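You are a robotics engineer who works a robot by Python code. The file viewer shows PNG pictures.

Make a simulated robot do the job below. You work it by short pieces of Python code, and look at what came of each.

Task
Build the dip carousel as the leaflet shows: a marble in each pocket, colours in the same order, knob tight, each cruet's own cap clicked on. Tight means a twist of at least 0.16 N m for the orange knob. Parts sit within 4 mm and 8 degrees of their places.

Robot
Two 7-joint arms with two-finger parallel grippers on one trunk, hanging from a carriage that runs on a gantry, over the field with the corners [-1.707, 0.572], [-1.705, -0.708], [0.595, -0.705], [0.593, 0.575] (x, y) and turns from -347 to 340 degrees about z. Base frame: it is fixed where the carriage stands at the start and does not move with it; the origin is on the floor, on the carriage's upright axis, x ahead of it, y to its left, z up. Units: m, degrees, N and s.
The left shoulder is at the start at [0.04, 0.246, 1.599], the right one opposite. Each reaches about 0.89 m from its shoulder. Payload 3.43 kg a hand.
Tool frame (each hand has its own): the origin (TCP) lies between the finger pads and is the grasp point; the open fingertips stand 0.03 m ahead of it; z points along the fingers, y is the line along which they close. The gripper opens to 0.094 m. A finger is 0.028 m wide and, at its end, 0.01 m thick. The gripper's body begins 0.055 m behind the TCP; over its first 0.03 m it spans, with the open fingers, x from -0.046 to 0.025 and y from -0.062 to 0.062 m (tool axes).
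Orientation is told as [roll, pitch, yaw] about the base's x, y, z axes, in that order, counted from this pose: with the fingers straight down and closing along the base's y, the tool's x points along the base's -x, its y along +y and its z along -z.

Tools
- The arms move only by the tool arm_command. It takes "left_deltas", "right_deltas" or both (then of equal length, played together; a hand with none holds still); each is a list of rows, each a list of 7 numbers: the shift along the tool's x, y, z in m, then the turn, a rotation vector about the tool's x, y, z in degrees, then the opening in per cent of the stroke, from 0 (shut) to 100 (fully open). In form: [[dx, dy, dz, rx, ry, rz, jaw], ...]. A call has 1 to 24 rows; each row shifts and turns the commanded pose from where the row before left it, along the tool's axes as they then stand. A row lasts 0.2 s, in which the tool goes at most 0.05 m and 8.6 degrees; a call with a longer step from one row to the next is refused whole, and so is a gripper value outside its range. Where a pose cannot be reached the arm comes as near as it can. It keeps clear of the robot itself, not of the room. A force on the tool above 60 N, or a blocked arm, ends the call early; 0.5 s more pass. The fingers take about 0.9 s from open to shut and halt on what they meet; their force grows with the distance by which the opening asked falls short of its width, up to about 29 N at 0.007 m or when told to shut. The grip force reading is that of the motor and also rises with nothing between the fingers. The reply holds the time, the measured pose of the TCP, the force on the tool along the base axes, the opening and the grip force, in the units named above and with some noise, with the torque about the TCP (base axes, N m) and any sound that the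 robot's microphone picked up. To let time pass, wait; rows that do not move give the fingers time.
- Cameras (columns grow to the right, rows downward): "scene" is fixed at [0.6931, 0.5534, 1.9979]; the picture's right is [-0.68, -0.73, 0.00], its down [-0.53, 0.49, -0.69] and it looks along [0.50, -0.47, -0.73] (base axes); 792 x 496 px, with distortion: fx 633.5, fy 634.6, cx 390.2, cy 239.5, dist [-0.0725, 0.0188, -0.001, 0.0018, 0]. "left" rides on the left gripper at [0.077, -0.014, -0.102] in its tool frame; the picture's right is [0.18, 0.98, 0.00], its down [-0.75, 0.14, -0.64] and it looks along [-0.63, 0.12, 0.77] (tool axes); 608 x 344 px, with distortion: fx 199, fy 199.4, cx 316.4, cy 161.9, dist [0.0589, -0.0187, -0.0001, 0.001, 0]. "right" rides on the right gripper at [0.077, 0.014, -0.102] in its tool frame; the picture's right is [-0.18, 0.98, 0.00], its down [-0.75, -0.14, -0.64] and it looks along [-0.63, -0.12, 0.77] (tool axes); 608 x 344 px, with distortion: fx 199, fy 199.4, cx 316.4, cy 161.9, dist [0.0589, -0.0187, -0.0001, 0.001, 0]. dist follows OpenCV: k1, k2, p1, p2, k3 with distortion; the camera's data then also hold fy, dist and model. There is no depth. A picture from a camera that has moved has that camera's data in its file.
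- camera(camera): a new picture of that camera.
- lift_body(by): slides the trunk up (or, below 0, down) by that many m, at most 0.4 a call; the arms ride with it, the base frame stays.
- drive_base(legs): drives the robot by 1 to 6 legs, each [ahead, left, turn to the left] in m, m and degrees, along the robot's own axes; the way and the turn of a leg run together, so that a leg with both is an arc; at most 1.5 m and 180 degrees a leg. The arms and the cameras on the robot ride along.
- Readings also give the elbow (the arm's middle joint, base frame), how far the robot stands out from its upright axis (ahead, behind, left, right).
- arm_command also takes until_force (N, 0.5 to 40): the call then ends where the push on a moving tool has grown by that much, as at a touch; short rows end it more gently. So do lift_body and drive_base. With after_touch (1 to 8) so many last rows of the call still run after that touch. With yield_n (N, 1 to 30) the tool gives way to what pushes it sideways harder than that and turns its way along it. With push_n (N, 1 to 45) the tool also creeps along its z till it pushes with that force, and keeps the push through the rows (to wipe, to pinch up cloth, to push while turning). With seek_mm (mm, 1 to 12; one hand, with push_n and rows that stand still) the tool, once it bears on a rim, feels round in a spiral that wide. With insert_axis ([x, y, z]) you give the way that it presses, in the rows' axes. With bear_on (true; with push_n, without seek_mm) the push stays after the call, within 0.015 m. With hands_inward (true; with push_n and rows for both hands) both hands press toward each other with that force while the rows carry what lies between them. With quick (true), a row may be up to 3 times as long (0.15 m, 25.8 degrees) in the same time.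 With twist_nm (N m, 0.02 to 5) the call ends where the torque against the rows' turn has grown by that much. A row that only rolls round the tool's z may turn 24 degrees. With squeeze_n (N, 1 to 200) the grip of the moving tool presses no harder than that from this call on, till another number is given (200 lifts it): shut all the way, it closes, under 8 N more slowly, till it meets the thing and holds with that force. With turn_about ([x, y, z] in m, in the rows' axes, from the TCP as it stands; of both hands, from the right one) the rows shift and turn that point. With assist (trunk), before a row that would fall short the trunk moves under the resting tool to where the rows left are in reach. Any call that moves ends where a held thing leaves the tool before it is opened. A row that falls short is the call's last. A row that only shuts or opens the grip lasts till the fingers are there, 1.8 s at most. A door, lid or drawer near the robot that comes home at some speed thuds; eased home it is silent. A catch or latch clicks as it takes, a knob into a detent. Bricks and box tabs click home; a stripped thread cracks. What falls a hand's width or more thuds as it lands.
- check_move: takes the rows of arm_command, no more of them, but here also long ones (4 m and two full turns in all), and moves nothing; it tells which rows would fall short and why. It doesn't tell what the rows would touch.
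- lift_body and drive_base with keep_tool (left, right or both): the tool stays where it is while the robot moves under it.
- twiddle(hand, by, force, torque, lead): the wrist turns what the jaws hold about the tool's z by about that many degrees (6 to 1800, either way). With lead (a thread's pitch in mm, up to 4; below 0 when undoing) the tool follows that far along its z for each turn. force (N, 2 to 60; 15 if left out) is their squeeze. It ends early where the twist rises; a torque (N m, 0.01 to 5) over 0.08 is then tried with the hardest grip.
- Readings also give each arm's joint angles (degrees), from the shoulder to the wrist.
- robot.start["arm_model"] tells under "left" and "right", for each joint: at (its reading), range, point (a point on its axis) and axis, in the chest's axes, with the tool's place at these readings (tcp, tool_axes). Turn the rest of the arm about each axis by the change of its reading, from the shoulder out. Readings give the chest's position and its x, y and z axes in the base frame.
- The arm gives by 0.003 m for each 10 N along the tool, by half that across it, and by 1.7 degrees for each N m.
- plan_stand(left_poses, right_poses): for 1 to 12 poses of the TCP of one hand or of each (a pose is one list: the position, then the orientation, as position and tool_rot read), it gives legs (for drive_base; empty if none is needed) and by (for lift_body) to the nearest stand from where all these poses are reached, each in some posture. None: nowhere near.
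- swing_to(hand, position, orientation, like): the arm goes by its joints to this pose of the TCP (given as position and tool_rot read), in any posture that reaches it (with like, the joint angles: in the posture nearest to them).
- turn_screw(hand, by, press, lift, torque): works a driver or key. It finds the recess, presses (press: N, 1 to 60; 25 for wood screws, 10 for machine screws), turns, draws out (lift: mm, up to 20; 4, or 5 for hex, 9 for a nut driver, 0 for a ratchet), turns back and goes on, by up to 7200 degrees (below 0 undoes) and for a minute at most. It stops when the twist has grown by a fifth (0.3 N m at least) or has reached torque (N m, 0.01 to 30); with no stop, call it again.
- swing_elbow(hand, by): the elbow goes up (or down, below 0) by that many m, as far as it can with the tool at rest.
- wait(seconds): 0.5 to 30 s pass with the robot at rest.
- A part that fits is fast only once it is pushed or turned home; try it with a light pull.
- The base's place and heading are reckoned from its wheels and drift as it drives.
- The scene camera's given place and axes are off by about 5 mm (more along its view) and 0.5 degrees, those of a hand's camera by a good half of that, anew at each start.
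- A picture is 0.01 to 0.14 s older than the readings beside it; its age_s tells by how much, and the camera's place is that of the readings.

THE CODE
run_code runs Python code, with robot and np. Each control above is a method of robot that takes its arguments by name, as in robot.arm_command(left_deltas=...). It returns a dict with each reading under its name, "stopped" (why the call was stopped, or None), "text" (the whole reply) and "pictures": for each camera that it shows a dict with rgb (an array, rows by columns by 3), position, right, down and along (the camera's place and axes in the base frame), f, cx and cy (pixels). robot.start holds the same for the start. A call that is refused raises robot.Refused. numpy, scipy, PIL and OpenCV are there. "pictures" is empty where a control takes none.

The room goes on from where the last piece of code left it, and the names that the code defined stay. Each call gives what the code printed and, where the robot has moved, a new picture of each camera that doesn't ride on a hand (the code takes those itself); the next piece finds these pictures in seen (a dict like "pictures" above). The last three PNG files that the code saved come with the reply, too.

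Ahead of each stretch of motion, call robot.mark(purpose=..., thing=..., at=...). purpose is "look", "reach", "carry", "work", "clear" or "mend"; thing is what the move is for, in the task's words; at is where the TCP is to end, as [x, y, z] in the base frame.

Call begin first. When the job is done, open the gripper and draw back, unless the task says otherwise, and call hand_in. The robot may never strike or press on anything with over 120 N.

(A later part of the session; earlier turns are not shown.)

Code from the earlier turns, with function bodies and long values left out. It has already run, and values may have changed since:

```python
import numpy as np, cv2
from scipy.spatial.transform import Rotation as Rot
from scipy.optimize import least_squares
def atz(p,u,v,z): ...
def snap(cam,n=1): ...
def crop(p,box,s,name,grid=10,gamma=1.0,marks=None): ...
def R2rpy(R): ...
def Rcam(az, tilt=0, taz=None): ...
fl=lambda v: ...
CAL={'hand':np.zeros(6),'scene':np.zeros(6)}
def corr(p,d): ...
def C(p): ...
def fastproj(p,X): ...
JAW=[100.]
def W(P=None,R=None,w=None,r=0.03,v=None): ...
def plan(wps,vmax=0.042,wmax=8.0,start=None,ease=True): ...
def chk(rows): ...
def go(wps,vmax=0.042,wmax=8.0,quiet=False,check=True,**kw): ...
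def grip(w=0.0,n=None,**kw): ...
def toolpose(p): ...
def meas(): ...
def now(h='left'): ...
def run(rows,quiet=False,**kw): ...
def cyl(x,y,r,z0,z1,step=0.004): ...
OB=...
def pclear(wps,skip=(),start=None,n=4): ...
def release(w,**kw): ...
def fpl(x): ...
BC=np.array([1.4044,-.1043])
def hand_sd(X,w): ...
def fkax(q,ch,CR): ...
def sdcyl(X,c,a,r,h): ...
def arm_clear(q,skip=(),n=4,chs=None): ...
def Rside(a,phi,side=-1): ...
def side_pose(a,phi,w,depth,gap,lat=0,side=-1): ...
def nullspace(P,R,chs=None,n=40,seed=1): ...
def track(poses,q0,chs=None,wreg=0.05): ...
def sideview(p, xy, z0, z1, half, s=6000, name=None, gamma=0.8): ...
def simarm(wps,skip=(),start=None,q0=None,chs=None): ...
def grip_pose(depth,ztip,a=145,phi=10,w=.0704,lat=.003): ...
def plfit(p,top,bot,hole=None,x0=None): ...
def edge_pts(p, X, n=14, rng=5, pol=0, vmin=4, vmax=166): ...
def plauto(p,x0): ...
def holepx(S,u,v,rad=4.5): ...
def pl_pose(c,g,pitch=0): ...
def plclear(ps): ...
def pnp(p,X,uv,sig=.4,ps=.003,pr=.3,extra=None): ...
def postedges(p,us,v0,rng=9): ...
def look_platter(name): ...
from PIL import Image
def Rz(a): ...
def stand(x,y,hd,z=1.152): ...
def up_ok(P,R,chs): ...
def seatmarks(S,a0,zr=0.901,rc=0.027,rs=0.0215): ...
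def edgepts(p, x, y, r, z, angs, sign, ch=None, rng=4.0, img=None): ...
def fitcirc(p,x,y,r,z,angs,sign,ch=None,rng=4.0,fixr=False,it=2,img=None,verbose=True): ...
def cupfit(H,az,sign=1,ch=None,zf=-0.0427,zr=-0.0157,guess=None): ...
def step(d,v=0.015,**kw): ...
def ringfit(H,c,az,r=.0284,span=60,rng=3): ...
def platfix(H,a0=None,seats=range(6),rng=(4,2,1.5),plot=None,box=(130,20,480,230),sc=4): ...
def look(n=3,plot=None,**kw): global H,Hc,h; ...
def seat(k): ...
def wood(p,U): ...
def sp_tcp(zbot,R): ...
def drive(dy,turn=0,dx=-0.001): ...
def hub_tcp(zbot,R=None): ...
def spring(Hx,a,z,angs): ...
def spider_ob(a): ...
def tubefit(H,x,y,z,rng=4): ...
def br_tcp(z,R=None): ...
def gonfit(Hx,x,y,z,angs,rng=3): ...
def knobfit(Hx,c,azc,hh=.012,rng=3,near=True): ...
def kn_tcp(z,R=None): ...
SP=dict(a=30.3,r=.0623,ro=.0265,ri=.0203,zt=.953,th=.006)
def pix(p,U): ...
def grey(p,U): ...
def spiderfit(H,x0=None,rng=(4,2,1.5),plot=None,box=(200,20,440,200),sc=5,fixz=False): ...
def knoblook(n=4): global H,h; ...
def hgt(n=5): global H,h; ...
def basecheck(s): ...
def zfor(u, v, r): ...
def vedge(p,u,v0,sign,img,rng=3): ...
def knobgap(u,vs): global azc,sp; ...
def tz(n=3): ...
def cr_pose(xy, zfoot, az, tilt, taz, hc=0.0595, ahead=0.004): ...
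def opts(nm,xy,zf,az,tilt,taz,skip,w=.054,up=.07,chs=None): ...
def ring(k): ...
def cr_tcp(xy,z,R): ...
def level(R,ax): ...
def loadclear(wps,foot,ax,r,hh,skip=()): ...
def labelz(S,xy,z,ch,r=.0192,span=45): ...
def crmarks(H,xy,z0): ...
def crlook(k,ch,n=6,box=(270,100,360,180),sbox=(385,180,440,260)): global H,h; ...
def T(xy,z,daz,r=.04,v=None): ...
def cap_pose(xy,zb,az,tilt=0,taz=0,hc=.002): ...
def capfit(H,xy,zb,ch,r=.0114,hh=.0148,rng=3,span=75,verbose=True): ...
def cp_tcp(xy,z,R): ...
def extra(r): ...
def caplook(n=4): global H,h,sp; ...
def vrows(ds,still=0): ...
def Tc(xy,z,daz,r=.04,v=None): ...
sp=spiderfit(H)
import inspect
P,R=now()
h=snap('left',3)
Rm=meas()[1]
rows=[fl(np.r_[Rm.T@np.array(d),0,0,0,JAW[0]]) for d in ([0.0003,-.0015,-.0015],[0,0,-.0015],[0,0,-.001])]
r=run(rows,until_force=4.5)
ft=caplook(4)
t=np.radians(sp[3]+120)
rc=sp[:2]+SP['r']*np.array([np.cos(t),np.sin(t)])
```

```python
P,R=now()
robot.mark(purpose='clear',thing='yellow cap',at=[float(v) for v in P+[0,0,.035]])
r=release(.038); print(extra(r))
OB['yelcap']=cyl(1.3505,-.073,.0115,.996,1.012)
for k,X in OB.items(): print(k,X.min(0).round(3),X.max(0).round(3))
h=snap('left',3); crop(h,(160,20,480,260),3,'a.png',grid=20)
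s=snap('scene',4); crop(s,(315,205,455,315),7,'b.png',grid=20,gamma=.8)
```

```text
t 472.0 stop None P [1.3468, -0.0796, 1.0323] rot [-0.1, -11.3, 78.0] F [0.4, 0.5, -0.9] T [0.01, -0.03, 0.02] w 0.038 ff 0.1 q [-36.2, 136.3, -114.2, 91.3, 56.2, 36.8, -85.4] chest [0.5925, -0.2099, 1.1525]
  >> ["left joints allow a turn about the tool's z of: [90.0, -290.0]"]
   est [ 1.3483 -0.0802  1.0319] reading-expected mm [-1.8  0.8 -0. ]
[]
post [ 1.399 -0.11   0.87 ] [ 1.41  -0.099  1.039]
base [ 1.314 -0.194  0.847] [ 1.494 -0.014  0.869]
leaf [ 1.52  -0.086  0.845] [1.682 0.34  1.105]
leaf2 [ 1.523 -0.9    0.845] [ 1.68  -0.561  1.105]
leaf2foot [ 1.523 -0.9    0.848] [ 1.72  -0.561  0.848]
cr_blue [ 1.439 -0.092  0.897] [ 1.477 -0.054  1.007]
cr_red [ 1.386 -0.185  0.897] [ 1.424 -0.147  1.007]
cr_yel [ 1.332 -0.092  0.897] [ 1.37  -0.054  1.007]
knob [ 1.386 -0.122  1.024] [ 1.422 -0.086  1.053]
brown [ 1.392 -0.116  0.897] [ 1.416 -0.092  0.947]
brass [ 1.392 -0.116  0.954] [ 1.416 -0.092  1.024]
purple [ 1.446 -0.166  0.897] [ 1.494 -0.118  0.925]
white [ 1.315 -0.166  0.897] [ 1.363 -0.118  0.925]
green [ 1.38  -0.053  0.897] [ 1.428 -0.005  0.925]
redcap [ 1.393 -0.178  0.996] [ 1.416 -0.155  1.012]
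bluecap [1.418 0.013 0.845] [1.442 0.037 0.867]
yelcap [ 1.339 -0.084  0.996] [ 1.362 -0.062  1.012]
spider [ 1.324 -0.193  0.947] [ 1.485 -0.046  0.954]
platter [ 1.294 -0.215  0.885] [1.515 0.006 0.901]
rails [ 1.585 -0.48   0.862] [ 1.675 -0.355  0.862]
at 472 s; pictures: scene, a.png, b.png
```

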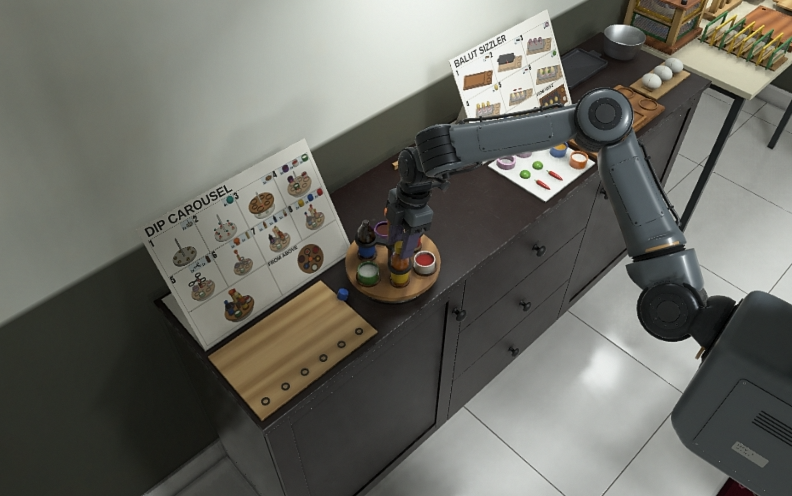

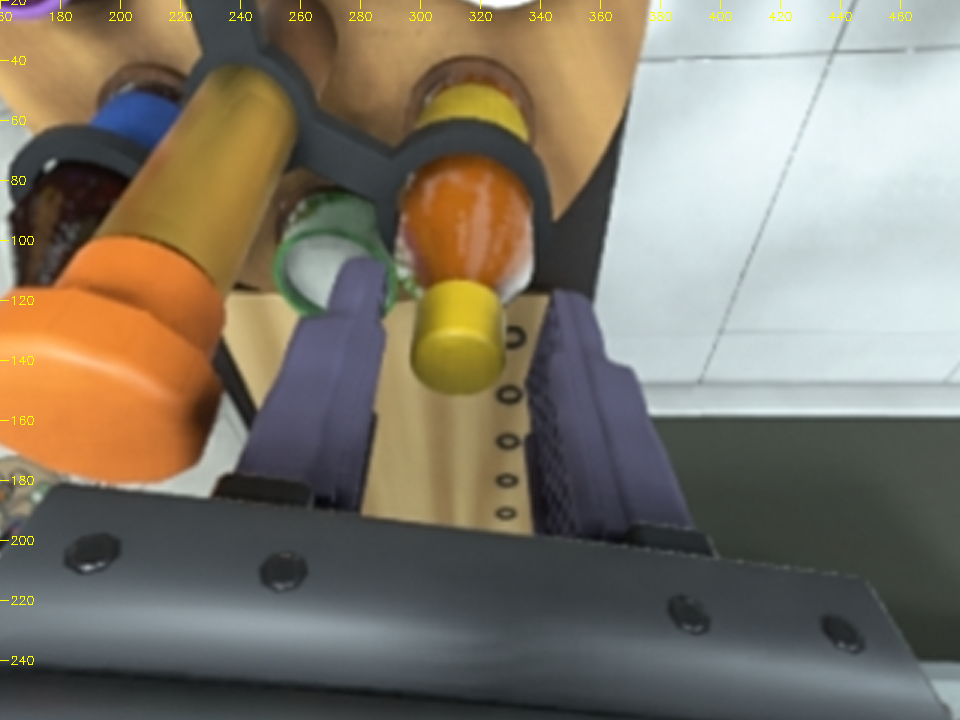

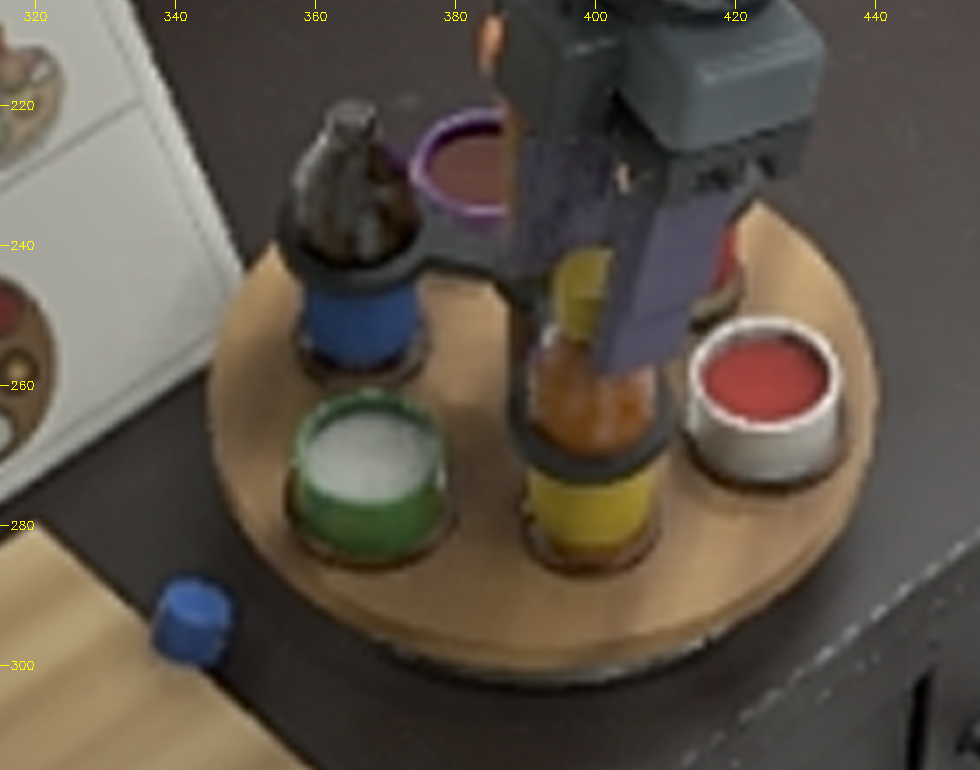

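```python
P,R=now()
bc=np.array([1.430,.027])
wpsB=[W(P+np.array([0,-.002,.035]),R,r=.015,v=.025),
      W([1.352,-.05,1.10],Rcam(-75,4,-100),w=.042,r=.04),
      W([1.41,.03,1.08],Rcam(30),r=.05),
      W([bc[0],bc[1]+.012,1.0],Rcam(86),r=.04),
      W([bc[0],bc[1]+.002,.925],Rcam(86),v=.028)]
print(pclear(wpsB,n=7)); rows,ps=plan(wpsB); print(len(rows)); print(chk(rows))
tr=simarm(wpsB)
for az in (60,75,86):
    Rl=Rcam(az,13,az)
    w2=wpsB+[W([bc[0],bc[1],.888],Rcam(86)),W([bc[0],bc[1]+.01,1.0],Rcam(86)),W([1.445,-.01,1.075],Rl),W(np.array([1.458,-.073,1.019])-.036*Rl[:,2],Rl),W(np.array([1.458,-.073,.995])-.036*Rl[:,2],Rl)]
    print(az,pclear(w2[-3:],start=(w2[-4]['P'],w2[-4]['R']),n=4)); print(chk(plan(w2)[0])[:300]); simarm(w2)
```

```text
[(0.0065, 'knob', 'finger', 1), (0.008, 'yelcap', 'tip', 0), (0.0104, 'platter', 'tip', 52), (0.0135, 'cr_yel', 'tip', 0), (0.0157, 'brass', 'finger', 0), (0.0189, 'post', 'finger', 0), (0.0193, 'green', 'finger', 52)]
29
every row is in reach
arm (0.0728, 'knob', 'j5', 36) max err 0.0 end q [  35.  123. -121.   57.  -16.   58.   51.]
60 [(0.0106, 'cr_blue', 'tip', 14), (0.0267, 'knob', 'finger', 12), (0.0292, 'brass', 'tip', 13), (0.0357, 'post', 'tip', 13)]
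every row is in reach
arm (0.0611, 'knob', 'j5', 36) max err 0.0 end q [  27.  121. -109.   43.   -5.   84.   41.]
75 [(0.0106, 'cr_blue', 'tip', 14), (0.0179, 'knob', 'finger', 12), (0.0224, 'brass', 'tip', 13), (0.0286, 'post', 'tip', 14)]
every row is in reach
arm (0.0598, 'knob', 'j5', 37) max err 0.0 end q [  28.  124. -107.   48.  -12.   79.   49.]
86 [(0.0106, 'cr_blue', 'tip', 14), (0.0124, 'knob', 'finger', 12), (0.018, 'brass', 'finger', 14), (0.0242, 'post', 'finger', 13)]
every row is in reach
arm (0.0595, 'knob', 'j5', 37) max err 0.0 end q [  29.  126. -104.   51.  -17.   75.   56.]
at 472 s; pictures: scene
```

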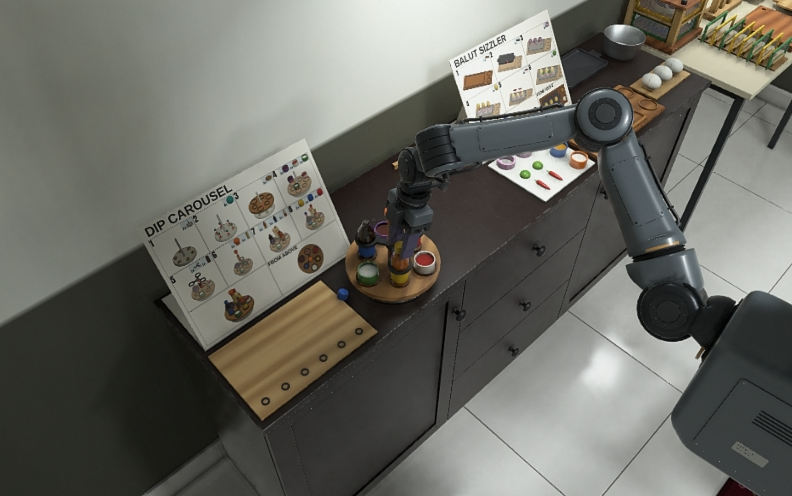

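```python
wpsB=[W(P+np.array([0.001,.006,.03]),R,r=.015,v=.022),
      W([1.35,-.035,1.10],Rcam(-75,4,-100),w=.042,r=.04),
      W([1.41,.035,1.08],Rcam(30),r=.05),
      W([bc[0],bc[1]+.014,1.0],Rcam(86),r=.04),
      W([bc[0],bc[1]+.002,.925],Rcam(86),v=.028)]
c=pclear(wpsB,n=6); print(c)
assert c[0][0]>.006
robot.mark(purpose='reach',thing='blue cap',at=[1.430,.027,.888])
r=go(wpsB); print(extra(r))
h=snap('left',4); H=C(h); crop(h,(250,40,390,170),7,'a.png',grid=10); Image.fromarray(h['rgb']).save('b.png')
```

```text
[(0.007, 'knob', 'finger', 0), (0.007, 'yelcap', 'tip', 0), (0.0104, 'platter', 'tip', 52), (0.0118, 'cr_yel', 'tip', 0), (0.0148, 'brass', 'finger', 0), (0.0192, 'post', 'finger', 0)]
t 475.5 stop None P [1.3926, 0.0144, 1.0836] rot [-0.8, -0.8, -178.3] F [-0.5, 0.0, 0.6] T [0.01, 0.0, -0.02] w 0.0418 ff 0.1 q [12.4, 137.0, -120.6, 66.7, 21.5, 68.6, -6.0] chest [0.5925, -0.2101, 1.1525]
  >> ["left joints allow a turn about the tool's z of: [210.0, -260.0]"]
   est [1.3928 0.0144 1.0836] reading-expected mm [ 0.2 -0.  -0.6]
t 478.6 stop None P [1.4285, 0.0284, 0.9249] rot [-0.2, 0.0, -93.9] F [-0.1, 0.0, 0.1] T [0.02, -0.03, 0.01] w 0.0418 ff 0.0 q [36.3, 122.7, -119.9, 56.9, -19.4, 58.0, 47.9] chest [0.5924, -0.2099, 1.1525]
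  >> ["left joints allow a turn about the tool's z of: [270.0, -180.0]"]
   est [1.4295 0.0286 0.9247] reading-expected mm [-1.  -0.3 -0.2]
[]
at 479 s; pictures: scene, a.png, b.png
```

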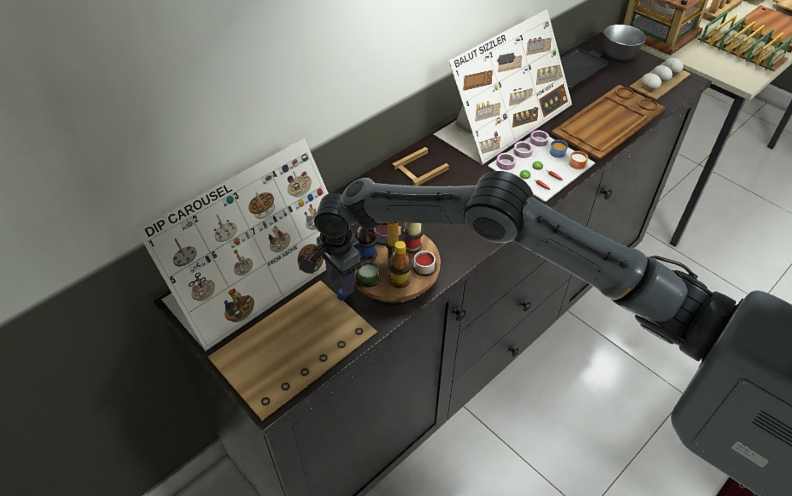

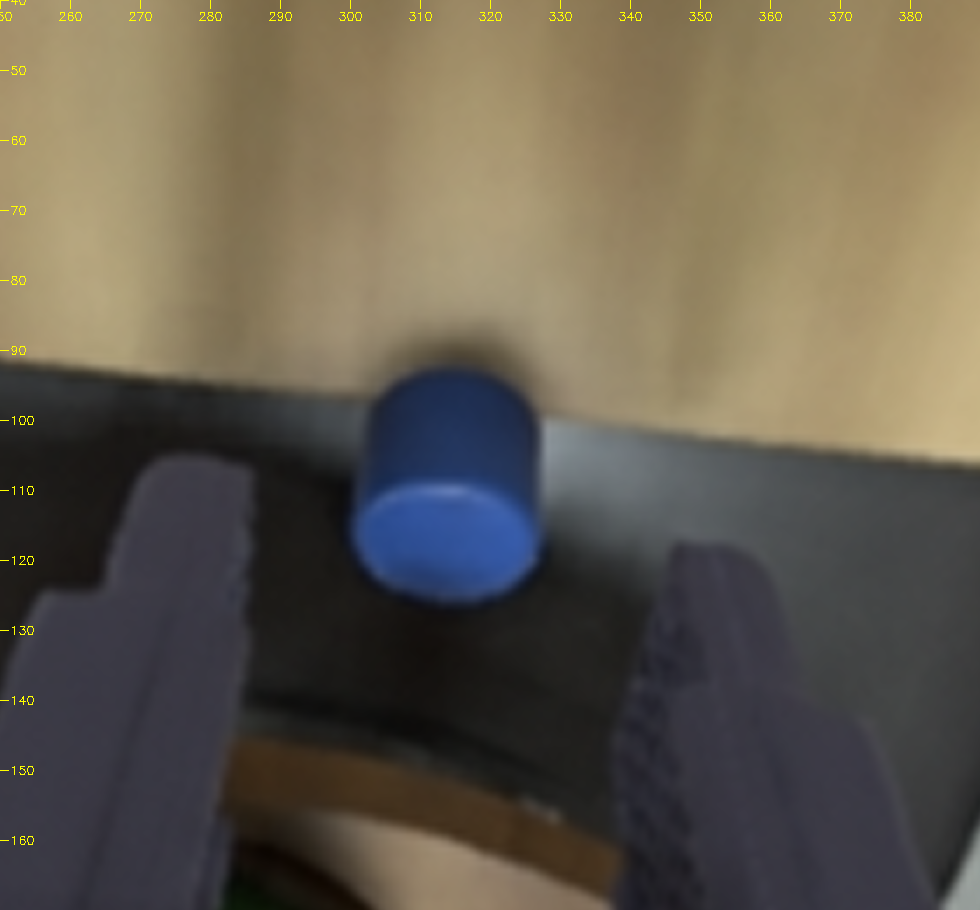

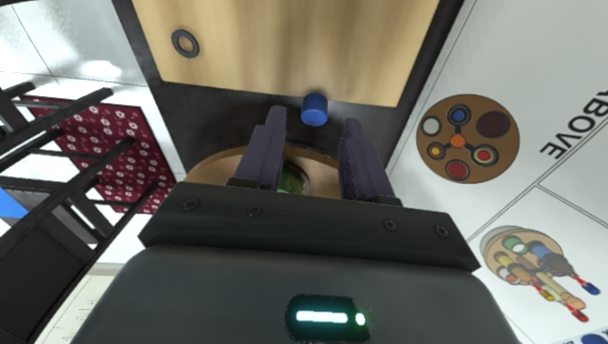

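```python
from scipy.ndimage import map_coordinates
from scipy.spatial import ConvexHull
def cylpts(x,r,hh,n=72):
    ax=Rot.from_rotvec([np.radians(x[3]),np.radians(x[4]),0]).as_matrix(); t=np.linspace(0,2*np.pi,n,endpoint=False)
    c=(ax@np.c_[r*np.cos(t),r*np.sin(t),0*t].T).T+np.array(x[:3]); return c,c+hh*ax[:,2],ax[:,2]
def polyd(U,poly):
    a=poly; b=np.roll(poly,-1,0); d=b-a; t=np.clip(((U[:,None]-a)*d).sum(2)/(d*d).sum(1),0,1)
    return np.linalg.norm(U[:,None]-(a+t[...,None]*d),axis=2).min(1)*np.where([cv2.pointPolygonTest(poly.astype(np.float32),(float(u),float(v)),False)>0 for u,v in U],-1,1)
def sil(H,c0,rmax=24,ch=(-1,0,1),angs=np.arange(0,360,6)):
    im=H['rgb'].astype(float)@np.array(ch,float); out=[]
    for a in np.radians(angs):
        s=np.arange(4,rmax,.1); u=c0[0]+s*np.cos(a); v=c0[1]+s*np.sin(a); p=map_coordinates(im,[v,u],order=3,mode='nearest')
        i0=np.argmax(p<18) if (p<18).any() else None
        if not i0 or i0<30 or i0>len(s)-22: continue
        hi=p[i0-28]; lo=p[i0+20]; j=i0-28+np.argmax(p[i0-28:i0+21]<(hi+lo)/2); out.append((u[j],v[j]))
    return np.array(out)
U=sil(H,(313.5,110))
# near edge of the top face
imb=H['rgb'].astype(float)[...,2]; T=[]
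for u in np.arange(304,324,1.5):
    v=np.arange(105,117,.1); p=map_coordinates(imb,[v,0*v+u],order=3); T.append((u,v[np.argmax(np.gradient(p))]))
T=np.array(T)
def res(x,zt=.8455):
    r_,hh=x[5],x[6]; f,t,ax=cylpts(x,r_,hh); pf,pt=fastproj(H,f),fastproj(H,t); A=np.vstack([pf,pt]); hull=A[ConvexHull(A).vertices]
    return np.r_[polyd(U,hull)/.3,polyd(T,pt)/.5,(f[:,2].min()-zt)/.0005,(r_-.0113)/.0003,(hh-.0158)/.0005]
s=least_squares(res,[1.430,.028,.849,14,0,.0113,.016],x_scale=[1e-3]*3+[1,1,1e-3,1e-3],loss='soft_l1'); xb=s.x; print(xb.round(4),np.abs(s.fun).mean())
f,t,ax=cylpts(xb,xb[5],xb[6]); print('axis',ax,'mid',xb[:3]+ax*xb[6]/2)
Pt,Rt=toolpose(H); print('tool',Pt,R2rpy(Rt))
crop(h,(285,80,345,140),14,'a.png',grid=10,marks=np.vstack([U,T,fastproj(H,f),fastproj(H,t)]))
print('mat edge',[atz(H,u,v,.8515) for u,v in [(260,92.2),(290,95.7),(340,101),(380,105.7)]])
```

```text
[ 1.4294  0.031   0.8497 22.4962 -0.7545  0.0111  0.0176] 0.9645894623326858
axis [-0.0128 -0.3826  0.9238] mid [1.4293 0.0276 0.8579]
tool [1.4291 0.0291 0.9232] [ -0.0892  -0.1451 -93.6154]
mat edge [array([1.3816, 0.0351, 0.8515]), array([1.4072, 0.0352, 0.8515]), array([1.4514, 0.0355, 0.8515]), array([1.4878, 0.0351, 0.8515])]
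at 479 s; pictures: a.png
```

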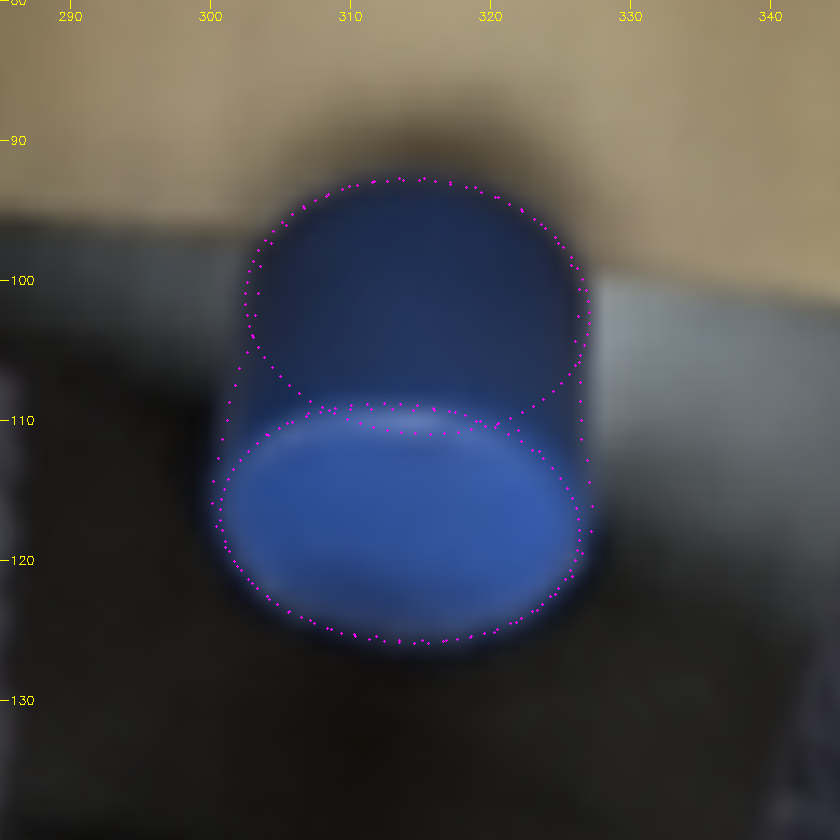

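```python
P,R=now()
Pg=np.array([P[0]+.0002,P[1]-.0005,.888]); Rg=Rcam(88)
for az in (60,75,88,100):
    Rl=Rcam(az,22.5,az)
    w2=[W(Pg,Rg),W([Pg[0],Pg[1]+.01,1.0],Rg),W([1.445,.0,1.075],Rl),W(np.array([1.458,-.073,1.019])-.037*Rl[:,2],Rl),W(np.array([1.458,-.073,.995])-.037*Rl[:,2],Rl,w=.038)]
    print(az,pclear(w2[-3:],start=(w2[-4]['P'],w2[-4]['R']),n=4)); print(chk(plan(w2)[0])[:300]); simarm(w2)
print([ (j['range']) for j in robot.start['arm_model']['left']['joints']] if 'joints' in robot.start['arm_model']['left'] else robot.start['arm_model']['left'].keys())
print(pclear([W(Pg,Rg)],n=4))
```

```text
60 [(0.0104, 'cr_blue', 'tip', 16), (0.0307, 'knob', 'tip', 14), (0.0309, 'brass', 'tip', 15), (0.0375, 'post', 'tip', 16)]
left hand would fall short: row 9 (row 9: the arm is stretched; short by 0.009 m and 1.0 degrees; another posture of the arm reaches the last pose; with assist the robot looks for a place from which the rows are in reach)
arm (0.0608, 'knob', 'j5', 0) max err 2.1 end q [  48.  111. -124.   20.    1.  101.   45.]
75 [(0.0105, 'cr_blue', 'tip', 14), (0.0227, 'knob', 'finger', 12), (0.0239, 'brass', 'tip', 13), (0.0301, 'post', 'tip', 13)]
every row is in reach
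arm (0.0607, 'knob', 'j5', 0) max err 0.0 end q [  40.  119. -113.   36.  -13.   89.   47.]
88 [(0.0105, 'cr_blue', 'tip', 14), (0.0153, 'knob', 'finger', 12), (0.0191, 'brass', 'tip', 12), (0.0253, 'post', 'tip', 12)]
every row is in reach
arm (0.0604, 'knob', 'j5', 0) max err 0.0 end q [  39.  125. -107.   45.  -20.   80.   53.]
100 [(0.0102, 'knob', 'finger', 12), (0.0105, 'cr_blue', 'tip', 14), (0.0167, 'brass', 'finger', 14), (0.0224, 'post', 'finger', 12)]
every row is in reach
arm (0.0608, 'knob', 'j5', 0) max err 0.0 end q [  41.  130. -103.   52.  -26.   72.   60.]
dict_keys(['at', 'range', 'point', 'axis', 'slides', 'tcp', 'tool_axes'])
[(0.0068, 'platter', 'finger', 4), (0.0083, 'bluecap', 'tip', 3), (0.0174, 'green', 'carrier', 4), (0.0273, 'spider', 'body', 2)]
at 479 s; pictures: scene
```

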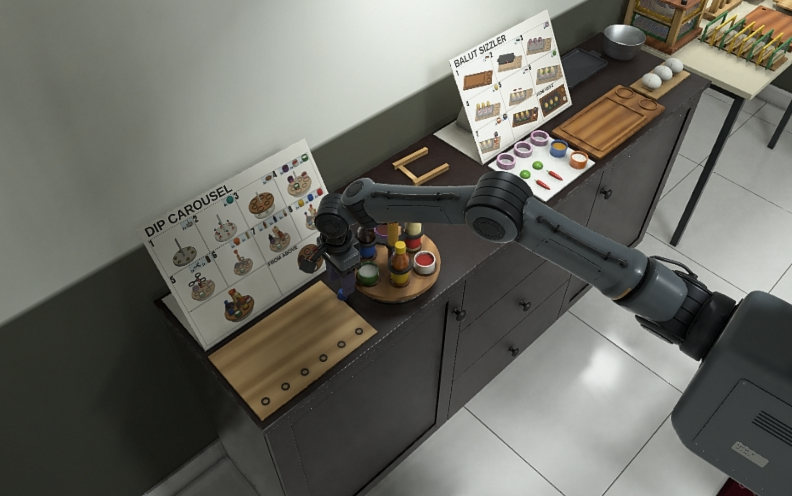

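```python
robot.mark(purpose='reach',thing='blue cap',at=[float(v) for v in Pg])
r=go([W(Pg+[.0003,.0008,0],Rg,v=.018)],until_force=4,check=False); print(extra(r))
h=snap('left',4); H=C(h); Pt,Rt=toolpose(H); print('tool',Pt,R2rpy(Rt))
f,t,ax=cylpts(xb,xb[5],xb[6])
crop(h,(270,80,360,170),10,'a.png',grid=10,marks=np.vstack([fastproj(H,f),fastproj(H,t)]))
print('cap mid in tool',Rt.T@(xb[:3]+ax*xb[6]/2-Pt))
```

```text
t 480.5 stop None P [1.4301, 0.0295, 0.8892] rot [0.1, 0.2, -91.7] F [-0.4, -0.3, -0.2] T [0.0, 0.01, 0.02] w 0.0418 ff 0.0 q [41.8, 120.1, -124.0, 55.5, -19.9, 55.0, 49.4] chest [0.5925, -0.21, 1.1525]
  >> ["left joints allow a turn about the tool's z of: [260.0, -170.0]"]
   est [1.4301 0.0291 0.8882] reading-expected mm [0.4 0.6 0.8]
[]
tool [1.4309 0.03   0.8879] [  0.104    0.2234 -91.6476]
cap mid in tool [-0.0026 -0.0016  0.03  ]
at 481 s; pictures: scene, a.png
```

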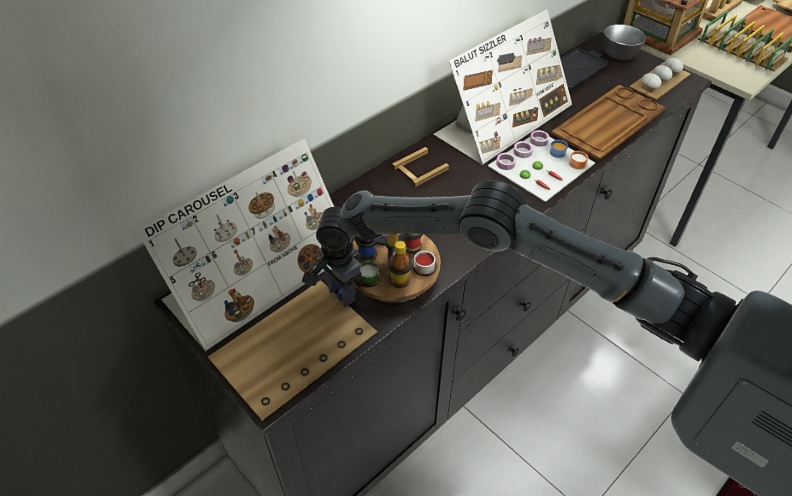

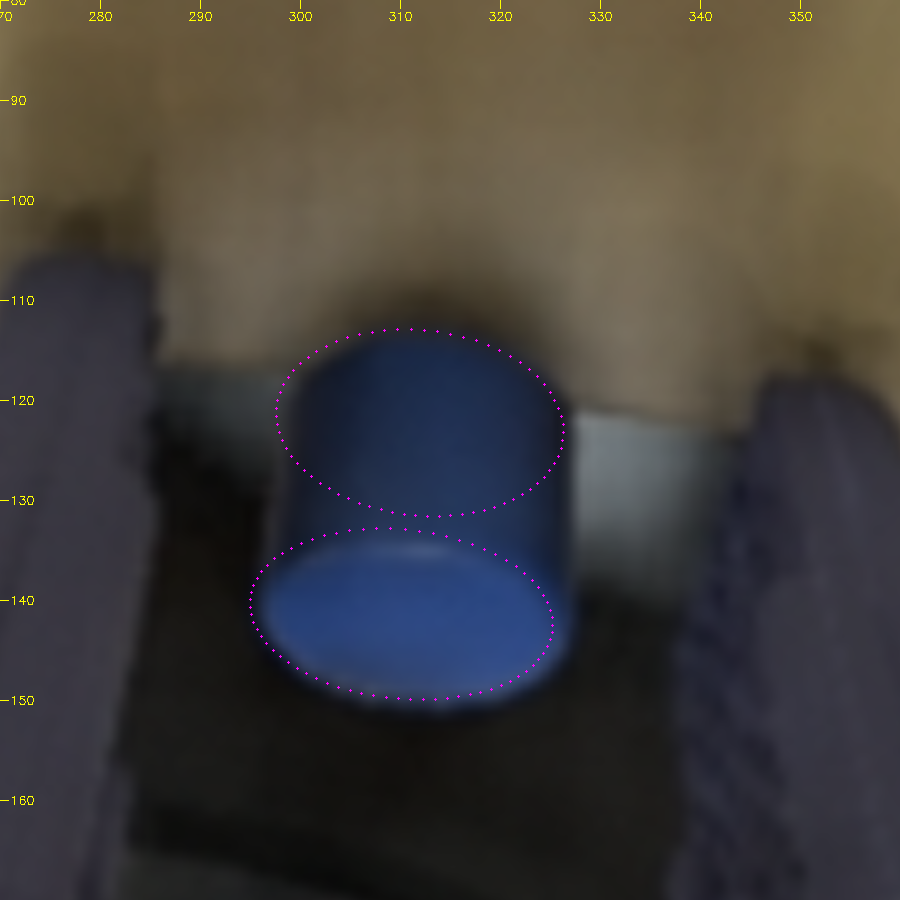

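```python
r=grip(0,200); print(extra(r))
h=snap('left',6); H=C(h); Pt,Rt=toolpose(H); print('tool',Pt,R2rpy(Rt))
crop(h,(280,95,345,165),12,'a.png',grid=10,gamma=.7)
```

```text
t 481.7 stop None P [1.4297, 0.0299, 0.8883] rot [0.0, 0.0, -92.0] F [0.3, 0.2, 0.1] T [-0.01, 0.01, 0.03] w 0.0221 ff 28.8 q [42.0, 119.9, -124.2, 55.3, -19.8, 55.2, 49.3] chest [0.5925, -0.2099, 1.1525]
  >> ["left joints allow a turn about the tool's z of: [260.0, -170.0]"]
   est [1.4301 0.0293 0.8881] reading-expected mm [-0.1  0.8 -0.3]
[]
tool [1.4319 0.0279 0.8867] [  0.0989  -0.0378 -91.7057]
at 482 s; pictures: scene, a.png
```

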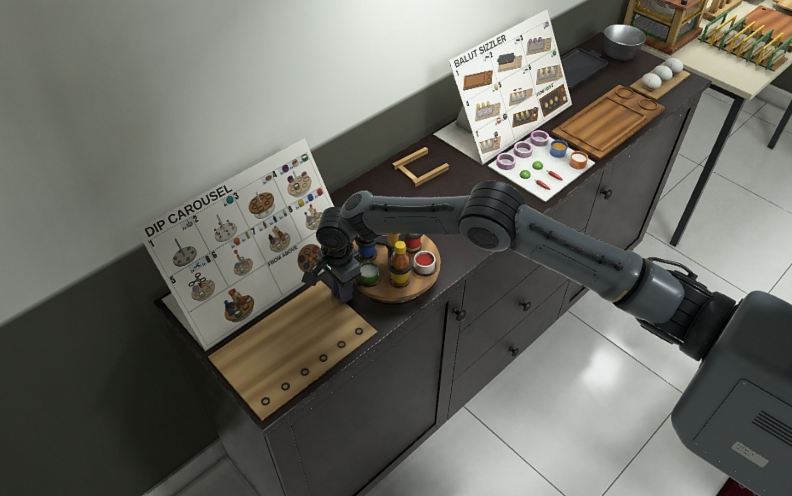

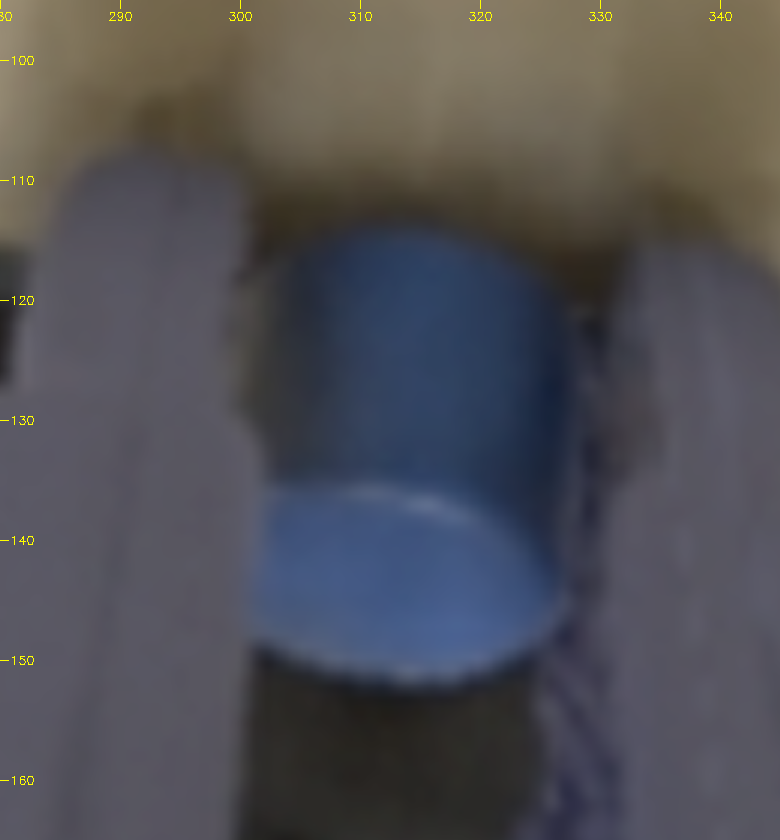

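```python
def vedge(im,us,v0,v1,sg):
    o=[]
    for u in us:
        v=np.arange(v0,v1,.1); p=map_coordinates(im,[v,0*v+u],order=3); o.append((u,v[np.argmax(sg*np.gradient(p))]))
    return np.array(o)
def blueinhand(H,plot=None,z0=.037):
    Pt,Rt=toolpose(H); a=H['rgb'].astype(float); br=cv2.GaussianBlur(a@[-1,0,1.],(0,0),.6); bl=cv2.GaussianBlur(a[...,2],(0,0),.5)
    E1=vedge(br,np.arange(308,323,1.5),109,121,1); E2=vedge(bl,np.arange(304,322,1.5),147,157,-1); E3=vedge(bl,np.arange(305,322,1.5),131,141,1)
    def geo(x):
        f,t,ax=cylpts(x,.0111,x[5]); return fastproj(H,Pt+(f*[1,-1,-1])@Rt.T),fastproj(H,Pt+(t*[1,-1,-1])@Rt.T),np.array(x[:3])*[1,-1,-1],ax*[1,-1,-1]
    def rs(x):
        pf,pt,_,_=geo(x); return np.r_[polyd(E1,pf)/.4,polyd(E2,pt)/.4,polyd(E3,pt)/.6,x[1]/.0003,(x[2]+z0)/.0004,x[3]/1.,(x[4]+22.5)/2.5,(x[5]-.0176)/.0005]
    s=least_squares(rs,[.001,0,-z0,0,-22.5,.0176],x_scale=[1e-3]*3+[1,1,1e-3],loss='soft_l1'); pf,pt,ft,ax=geo(s.x)
    print('fit',s.x.round(4),'foot',ft,'axis',ax,'res',np.abs(s.fun).mean().round(2))
    if plot: crop(H,(280,95,345,165),12,plot,grid=10,gamma=.7,marks=np.vstack([pf,pt,E1,E2,E3]))
    return ft,ax
cpFoot,cpAx=blueinhand(H,'a.png')
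R0l=level(Rcam(88),cpAx); print(R2rpy(R0l))
```

```text
fit [  0.0009   0.      -0.037   -0.5773 -24.1633   0.0181] foot [ 0.0009 -0.      0.037 ] axis [-0.4093 -0.0098 -0.9123] res 0.26
[ -0.6142 -24.1629 -91.8685]
at 482 s; pictures: a.png
```

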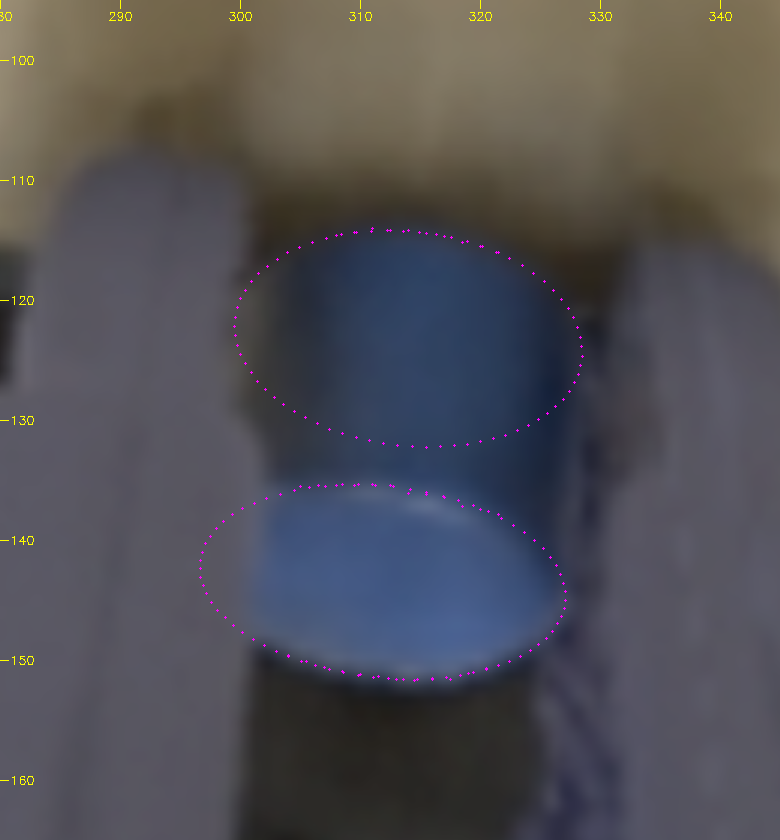

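```python
cpAx=np.array([-np.sin(np.radians(22.3)),-.004,-np.cos(np.radians(22.3))]); cpAx/=np.linalg.norm(cpAx)
R0l=level(Rcam(87),cpAx)
P,R=now(); nk=ring(0)[:2]; print(nk)
wc=[W(P+[0,.004,.03],R,r=.015,v=.025),
    W([1.436,.028,1.0],Rcam(88,10,88),r=.04),
    Tc(nk+[-.006,.05],1.037,0,r=.03),
    Tc(nk,1.026,0,r=.008,v=.03),
    Tc(nk,1.019,0,v=.012)]
print(pclear(wc,skip=('bluecap',),n=6)); print(loadclear(wc,cpFoot,cpAx,.0113,.017,skip=('bluecap',))); simarm(wc)
robot.mark(purpose='carry',thing='blue cap',at=[float(v) for v in cp_tcp(nk,.996,R0l)])
r=go(wc); print(extra(r))
ft=caplook(5)
t=np.radians(sp[3]); rc=sp[:2]+SP['r']*np.array([np.cos(t),np.sin(t)])
print('ring',rc,'cap-ring mm',(ft[:2]-rc)*1000)
tt=np.linspace(0,2*np.pi,40)
mk=np.vstack([fastproj(H,np.c_[rc[0]+rr*np.cos(tt),rc[1]+rr*np.sin(tt),0*tt+zz]) for rr,zz in [(SP['ro'],sp[2]),(.008,sp[2]+.05)]])
crop(h,(250,30,390,170),7,'a.png',grid=10,gamma=.7,marks=mk); Image.fromarray(h['rgb']).save('b.png')
```

```text
[ 1.4579 -0.0723]
[(0.0101, 'platter', 'finger', 0), (0.0133, 'cr_blue', 'tip', 17), (0.0214, 'green', 'finger', 0), (0.0281, 'knob', 'finger', 17), (0.0308, 'spider', 'body', 0), (0.0329, 'base', 'tip', 0)]
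([(0.012, 'cr_blue', 24), (0.0127, 'platter', 2), (0.0251, 'green', 5), (0.0331, 'base', 0)], 25)
arm (0.0567, 'knob', 'j5', 0) max err 0.0 end q [  37.  125. -106.   43.  -19.   84.   54.]
t 483.9 stop None P [1.4582, -0.0589, 1.0527] rot [-0.1, -22.1, -93.1] F [0.2, 0.1, 0.3] T [-0.03, -0.01, -0.04] w 0.0221 ff 28.9 q [36.6, 125.8, -106.3, 44.1, -17.2, 83.5, 55.4] chest [0.5932, -0.2098, 1.1533]
  >> ["left joints allow a turn about the tool's z of: [270.0, -130.0]"]
   est [ 1.4586 -0.0591  1.0532] reading-expected mm [-0.2  0.2 -1.2]
[]
spider [ 1.4037 -0.1082  0.9501 30.9799] n 66 med mm 0.13
cap foot [ 1.4578 -0.0733  1.0167] below neck top mm -16.6
ring [ 1.4571 -0.0761] cap-ring mm [0.6811 2.8134]
at 484 s; pictures: scene, a.png, b.png
```

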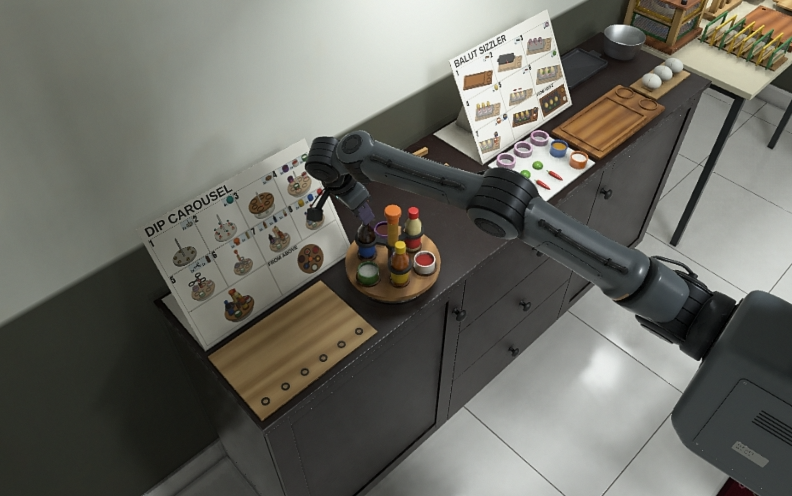

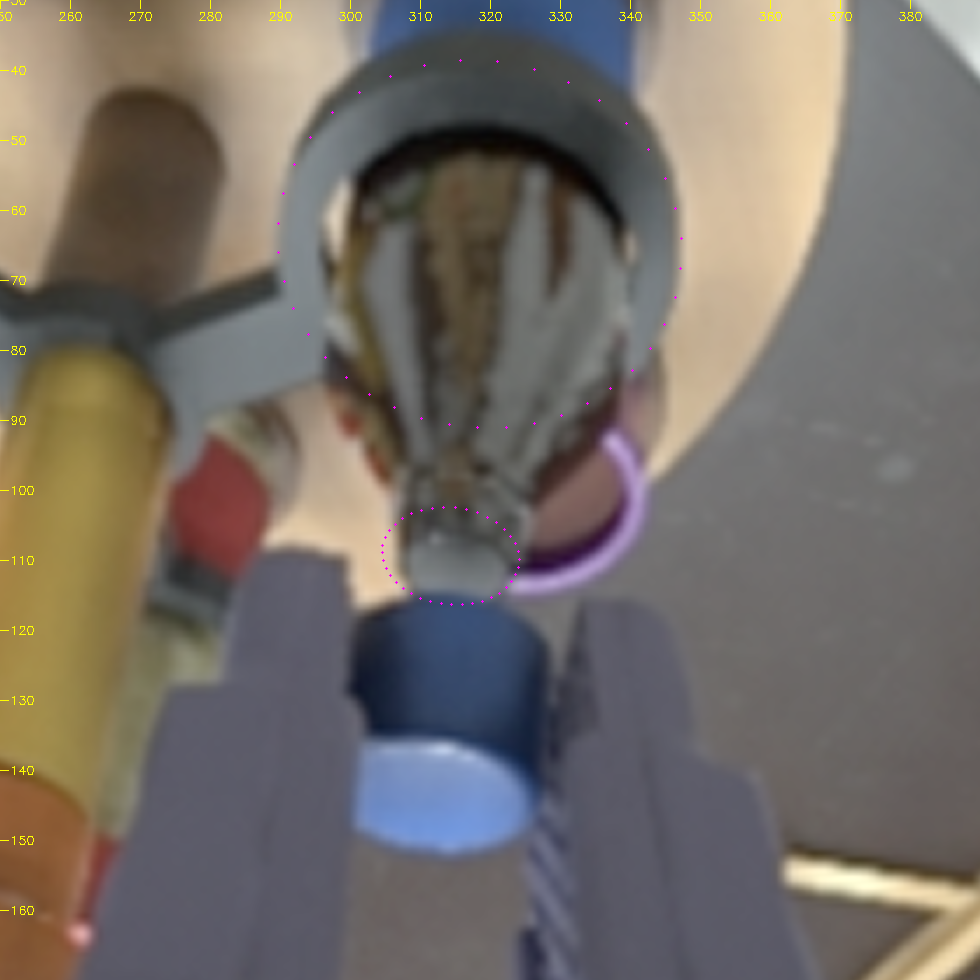

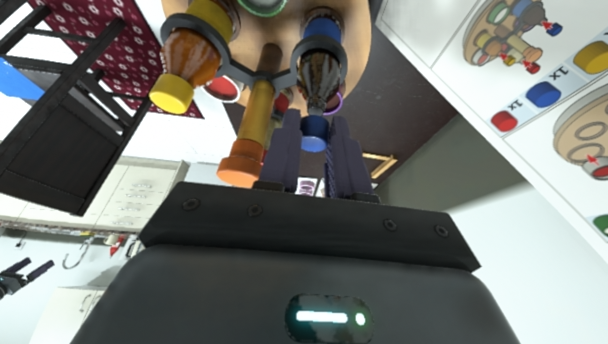

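```python
for z in (.949,.9505,.952,.9535):
    s_=spiderfit(H,[1.4037,-.1082+(z-.9501)*.9,z,31],fixz=True)
    nkp=atz(H,315.4,110.8,z+.05); t=np.radians(s_[3]); print('   neck',nkp.round(4),'ring',(s_[:2]+SP['r']*np.array([np.cos(t),np.sin(t)])).round(4),'foot',ft.round(4))
sp=spiderfit(H,plot='a.png',box=(140,0,380,130),sc=5)
s=snap('scene',8); S=corr(s,CAL['scene'])
Pm,Rm=meas(); fm=Pm+Rm@cpFoot
pts=np.array([[*ring(0)[:2],1.003],fm,fm+[0,0,.017],[*ring(1)[:2],1.012],[*ring(2)[:2],1.012],[*BC[:2],1.053]])
crop(s,(345,190,430,265),12,'b.png',grid=10,gamma=.7,marks=fastproj(S,pts))
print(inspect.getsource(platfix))
```

```text
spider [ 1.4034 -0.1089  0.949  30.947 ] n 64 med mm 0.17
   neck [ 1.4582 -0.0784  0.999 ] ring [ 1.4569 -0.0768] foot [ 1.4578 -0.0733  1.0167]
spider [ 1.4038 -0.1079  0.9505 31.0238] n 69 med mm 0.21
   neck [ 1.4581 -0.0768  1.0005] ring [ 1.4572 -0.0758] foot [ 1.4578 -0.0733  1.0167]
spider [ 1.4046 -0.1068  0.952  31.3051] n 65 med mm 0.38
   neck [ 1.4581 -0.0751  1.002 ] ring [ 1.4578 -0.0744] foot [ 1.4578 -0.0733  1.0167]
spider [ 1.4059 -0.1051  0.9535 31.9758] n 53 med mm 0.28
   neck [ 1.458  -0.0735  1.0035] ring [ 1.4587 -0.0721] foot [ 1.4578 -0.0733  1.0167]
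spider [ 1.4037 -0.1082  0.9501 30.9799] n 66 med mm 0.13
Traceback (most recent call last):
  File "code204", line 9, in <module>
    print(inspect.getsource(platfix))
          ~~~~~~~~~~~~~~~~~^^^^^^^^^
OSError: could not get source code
at 484 s; pictures: a.png, b.png
```

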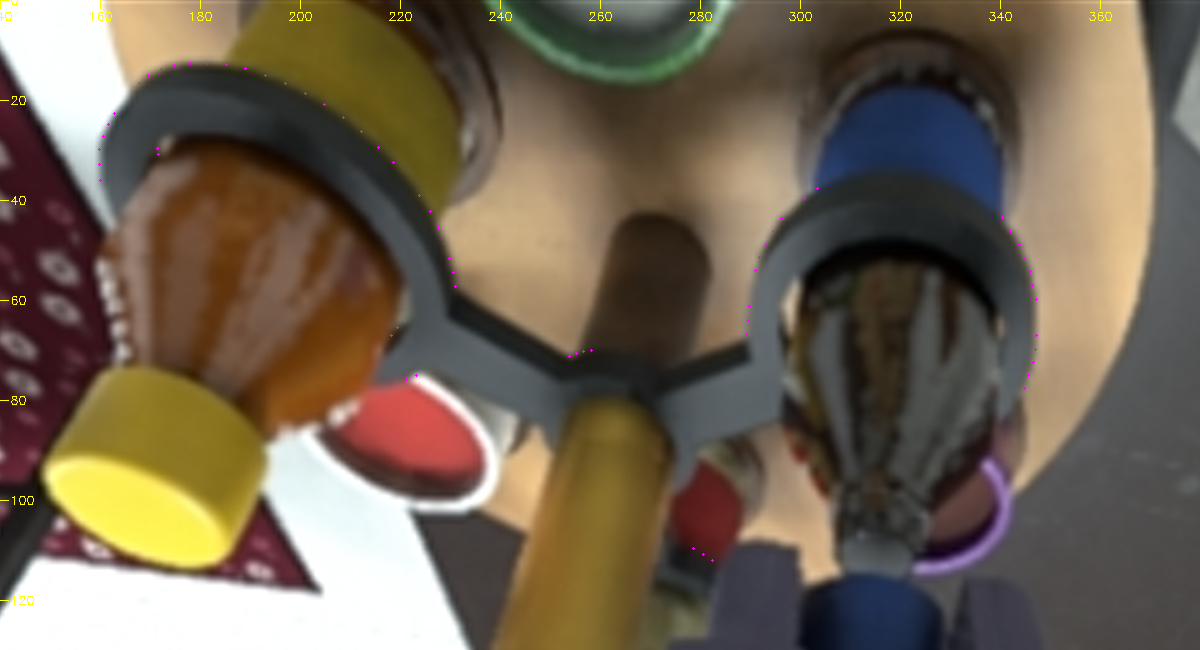

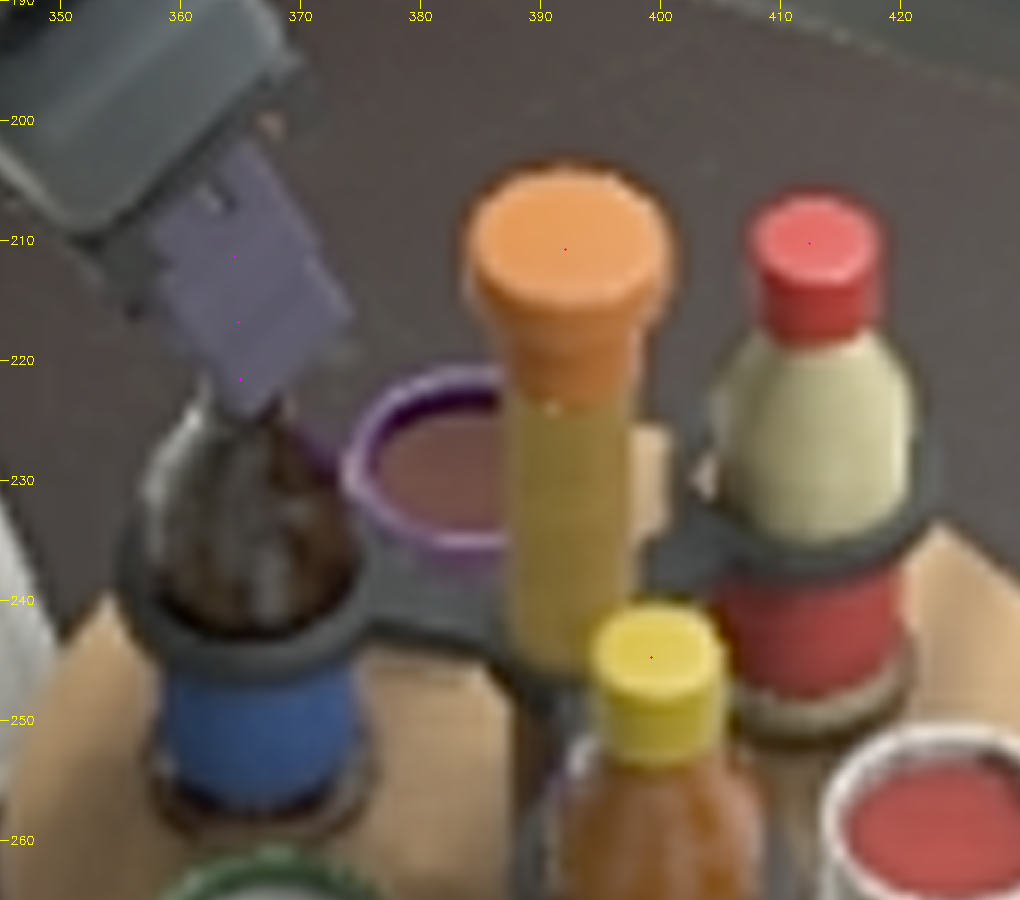

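```python
r=step([0,-.0026,-.0115],v=.006,until_force=3); print(extra(r))
ft=caplook(6)
t=np.radians(sp[3]); rc=sp[:2]+SP['r']*np.array([np.cos(t),np.sin(t)])
print('ring',rc,'cap-ring mm',(ft[:2]-rc)*1000)
mk=np.vstack([fastproj(H,np.c_[rc[0]+rr*np.cos(tt),rc[1]+rr*np.sin(tt),0*tt+zz]) for rr,zz in [(SP['ro'],sp[2]),(.008,sp[2]+.043)]])
crop(h,(265,50,375,160),9,'a.png',grid=10,gamma=.7,marks=mk)
```

```text
t 485.1 stop None P [1.4578, -0.0625, 1.0434] rot [-0.1, -22.1, -93.1] F [0.5, 0.3, -0.8] T [0.01, 0.01, 0.02] w 0.0221 ff 29.4 q [37.4, 125.4, -106.7, 44.9, -17.4, 82.1, 55.1] chest [0.5932, -0.2098, 1.1533]
  >> ["left joints allow a turn about the tool's z of: [270.0, -150.0]"]
   est [ 1.4585 -0.0619  1.0421] reading-expected mm [-0.5 -0.8  1.3]
[]
spider [ 1.4033 -0.1083  0.9516 30.9584] n 60 med mm 0.12
cap foot [ 1.458  -0.0751  1.0071] below neck top mm -5.6
ring [ 1.4568 -0.0763] cap-ring mm [1.2192 1.1914]
at 485 s; pictures: scene, a.png
```

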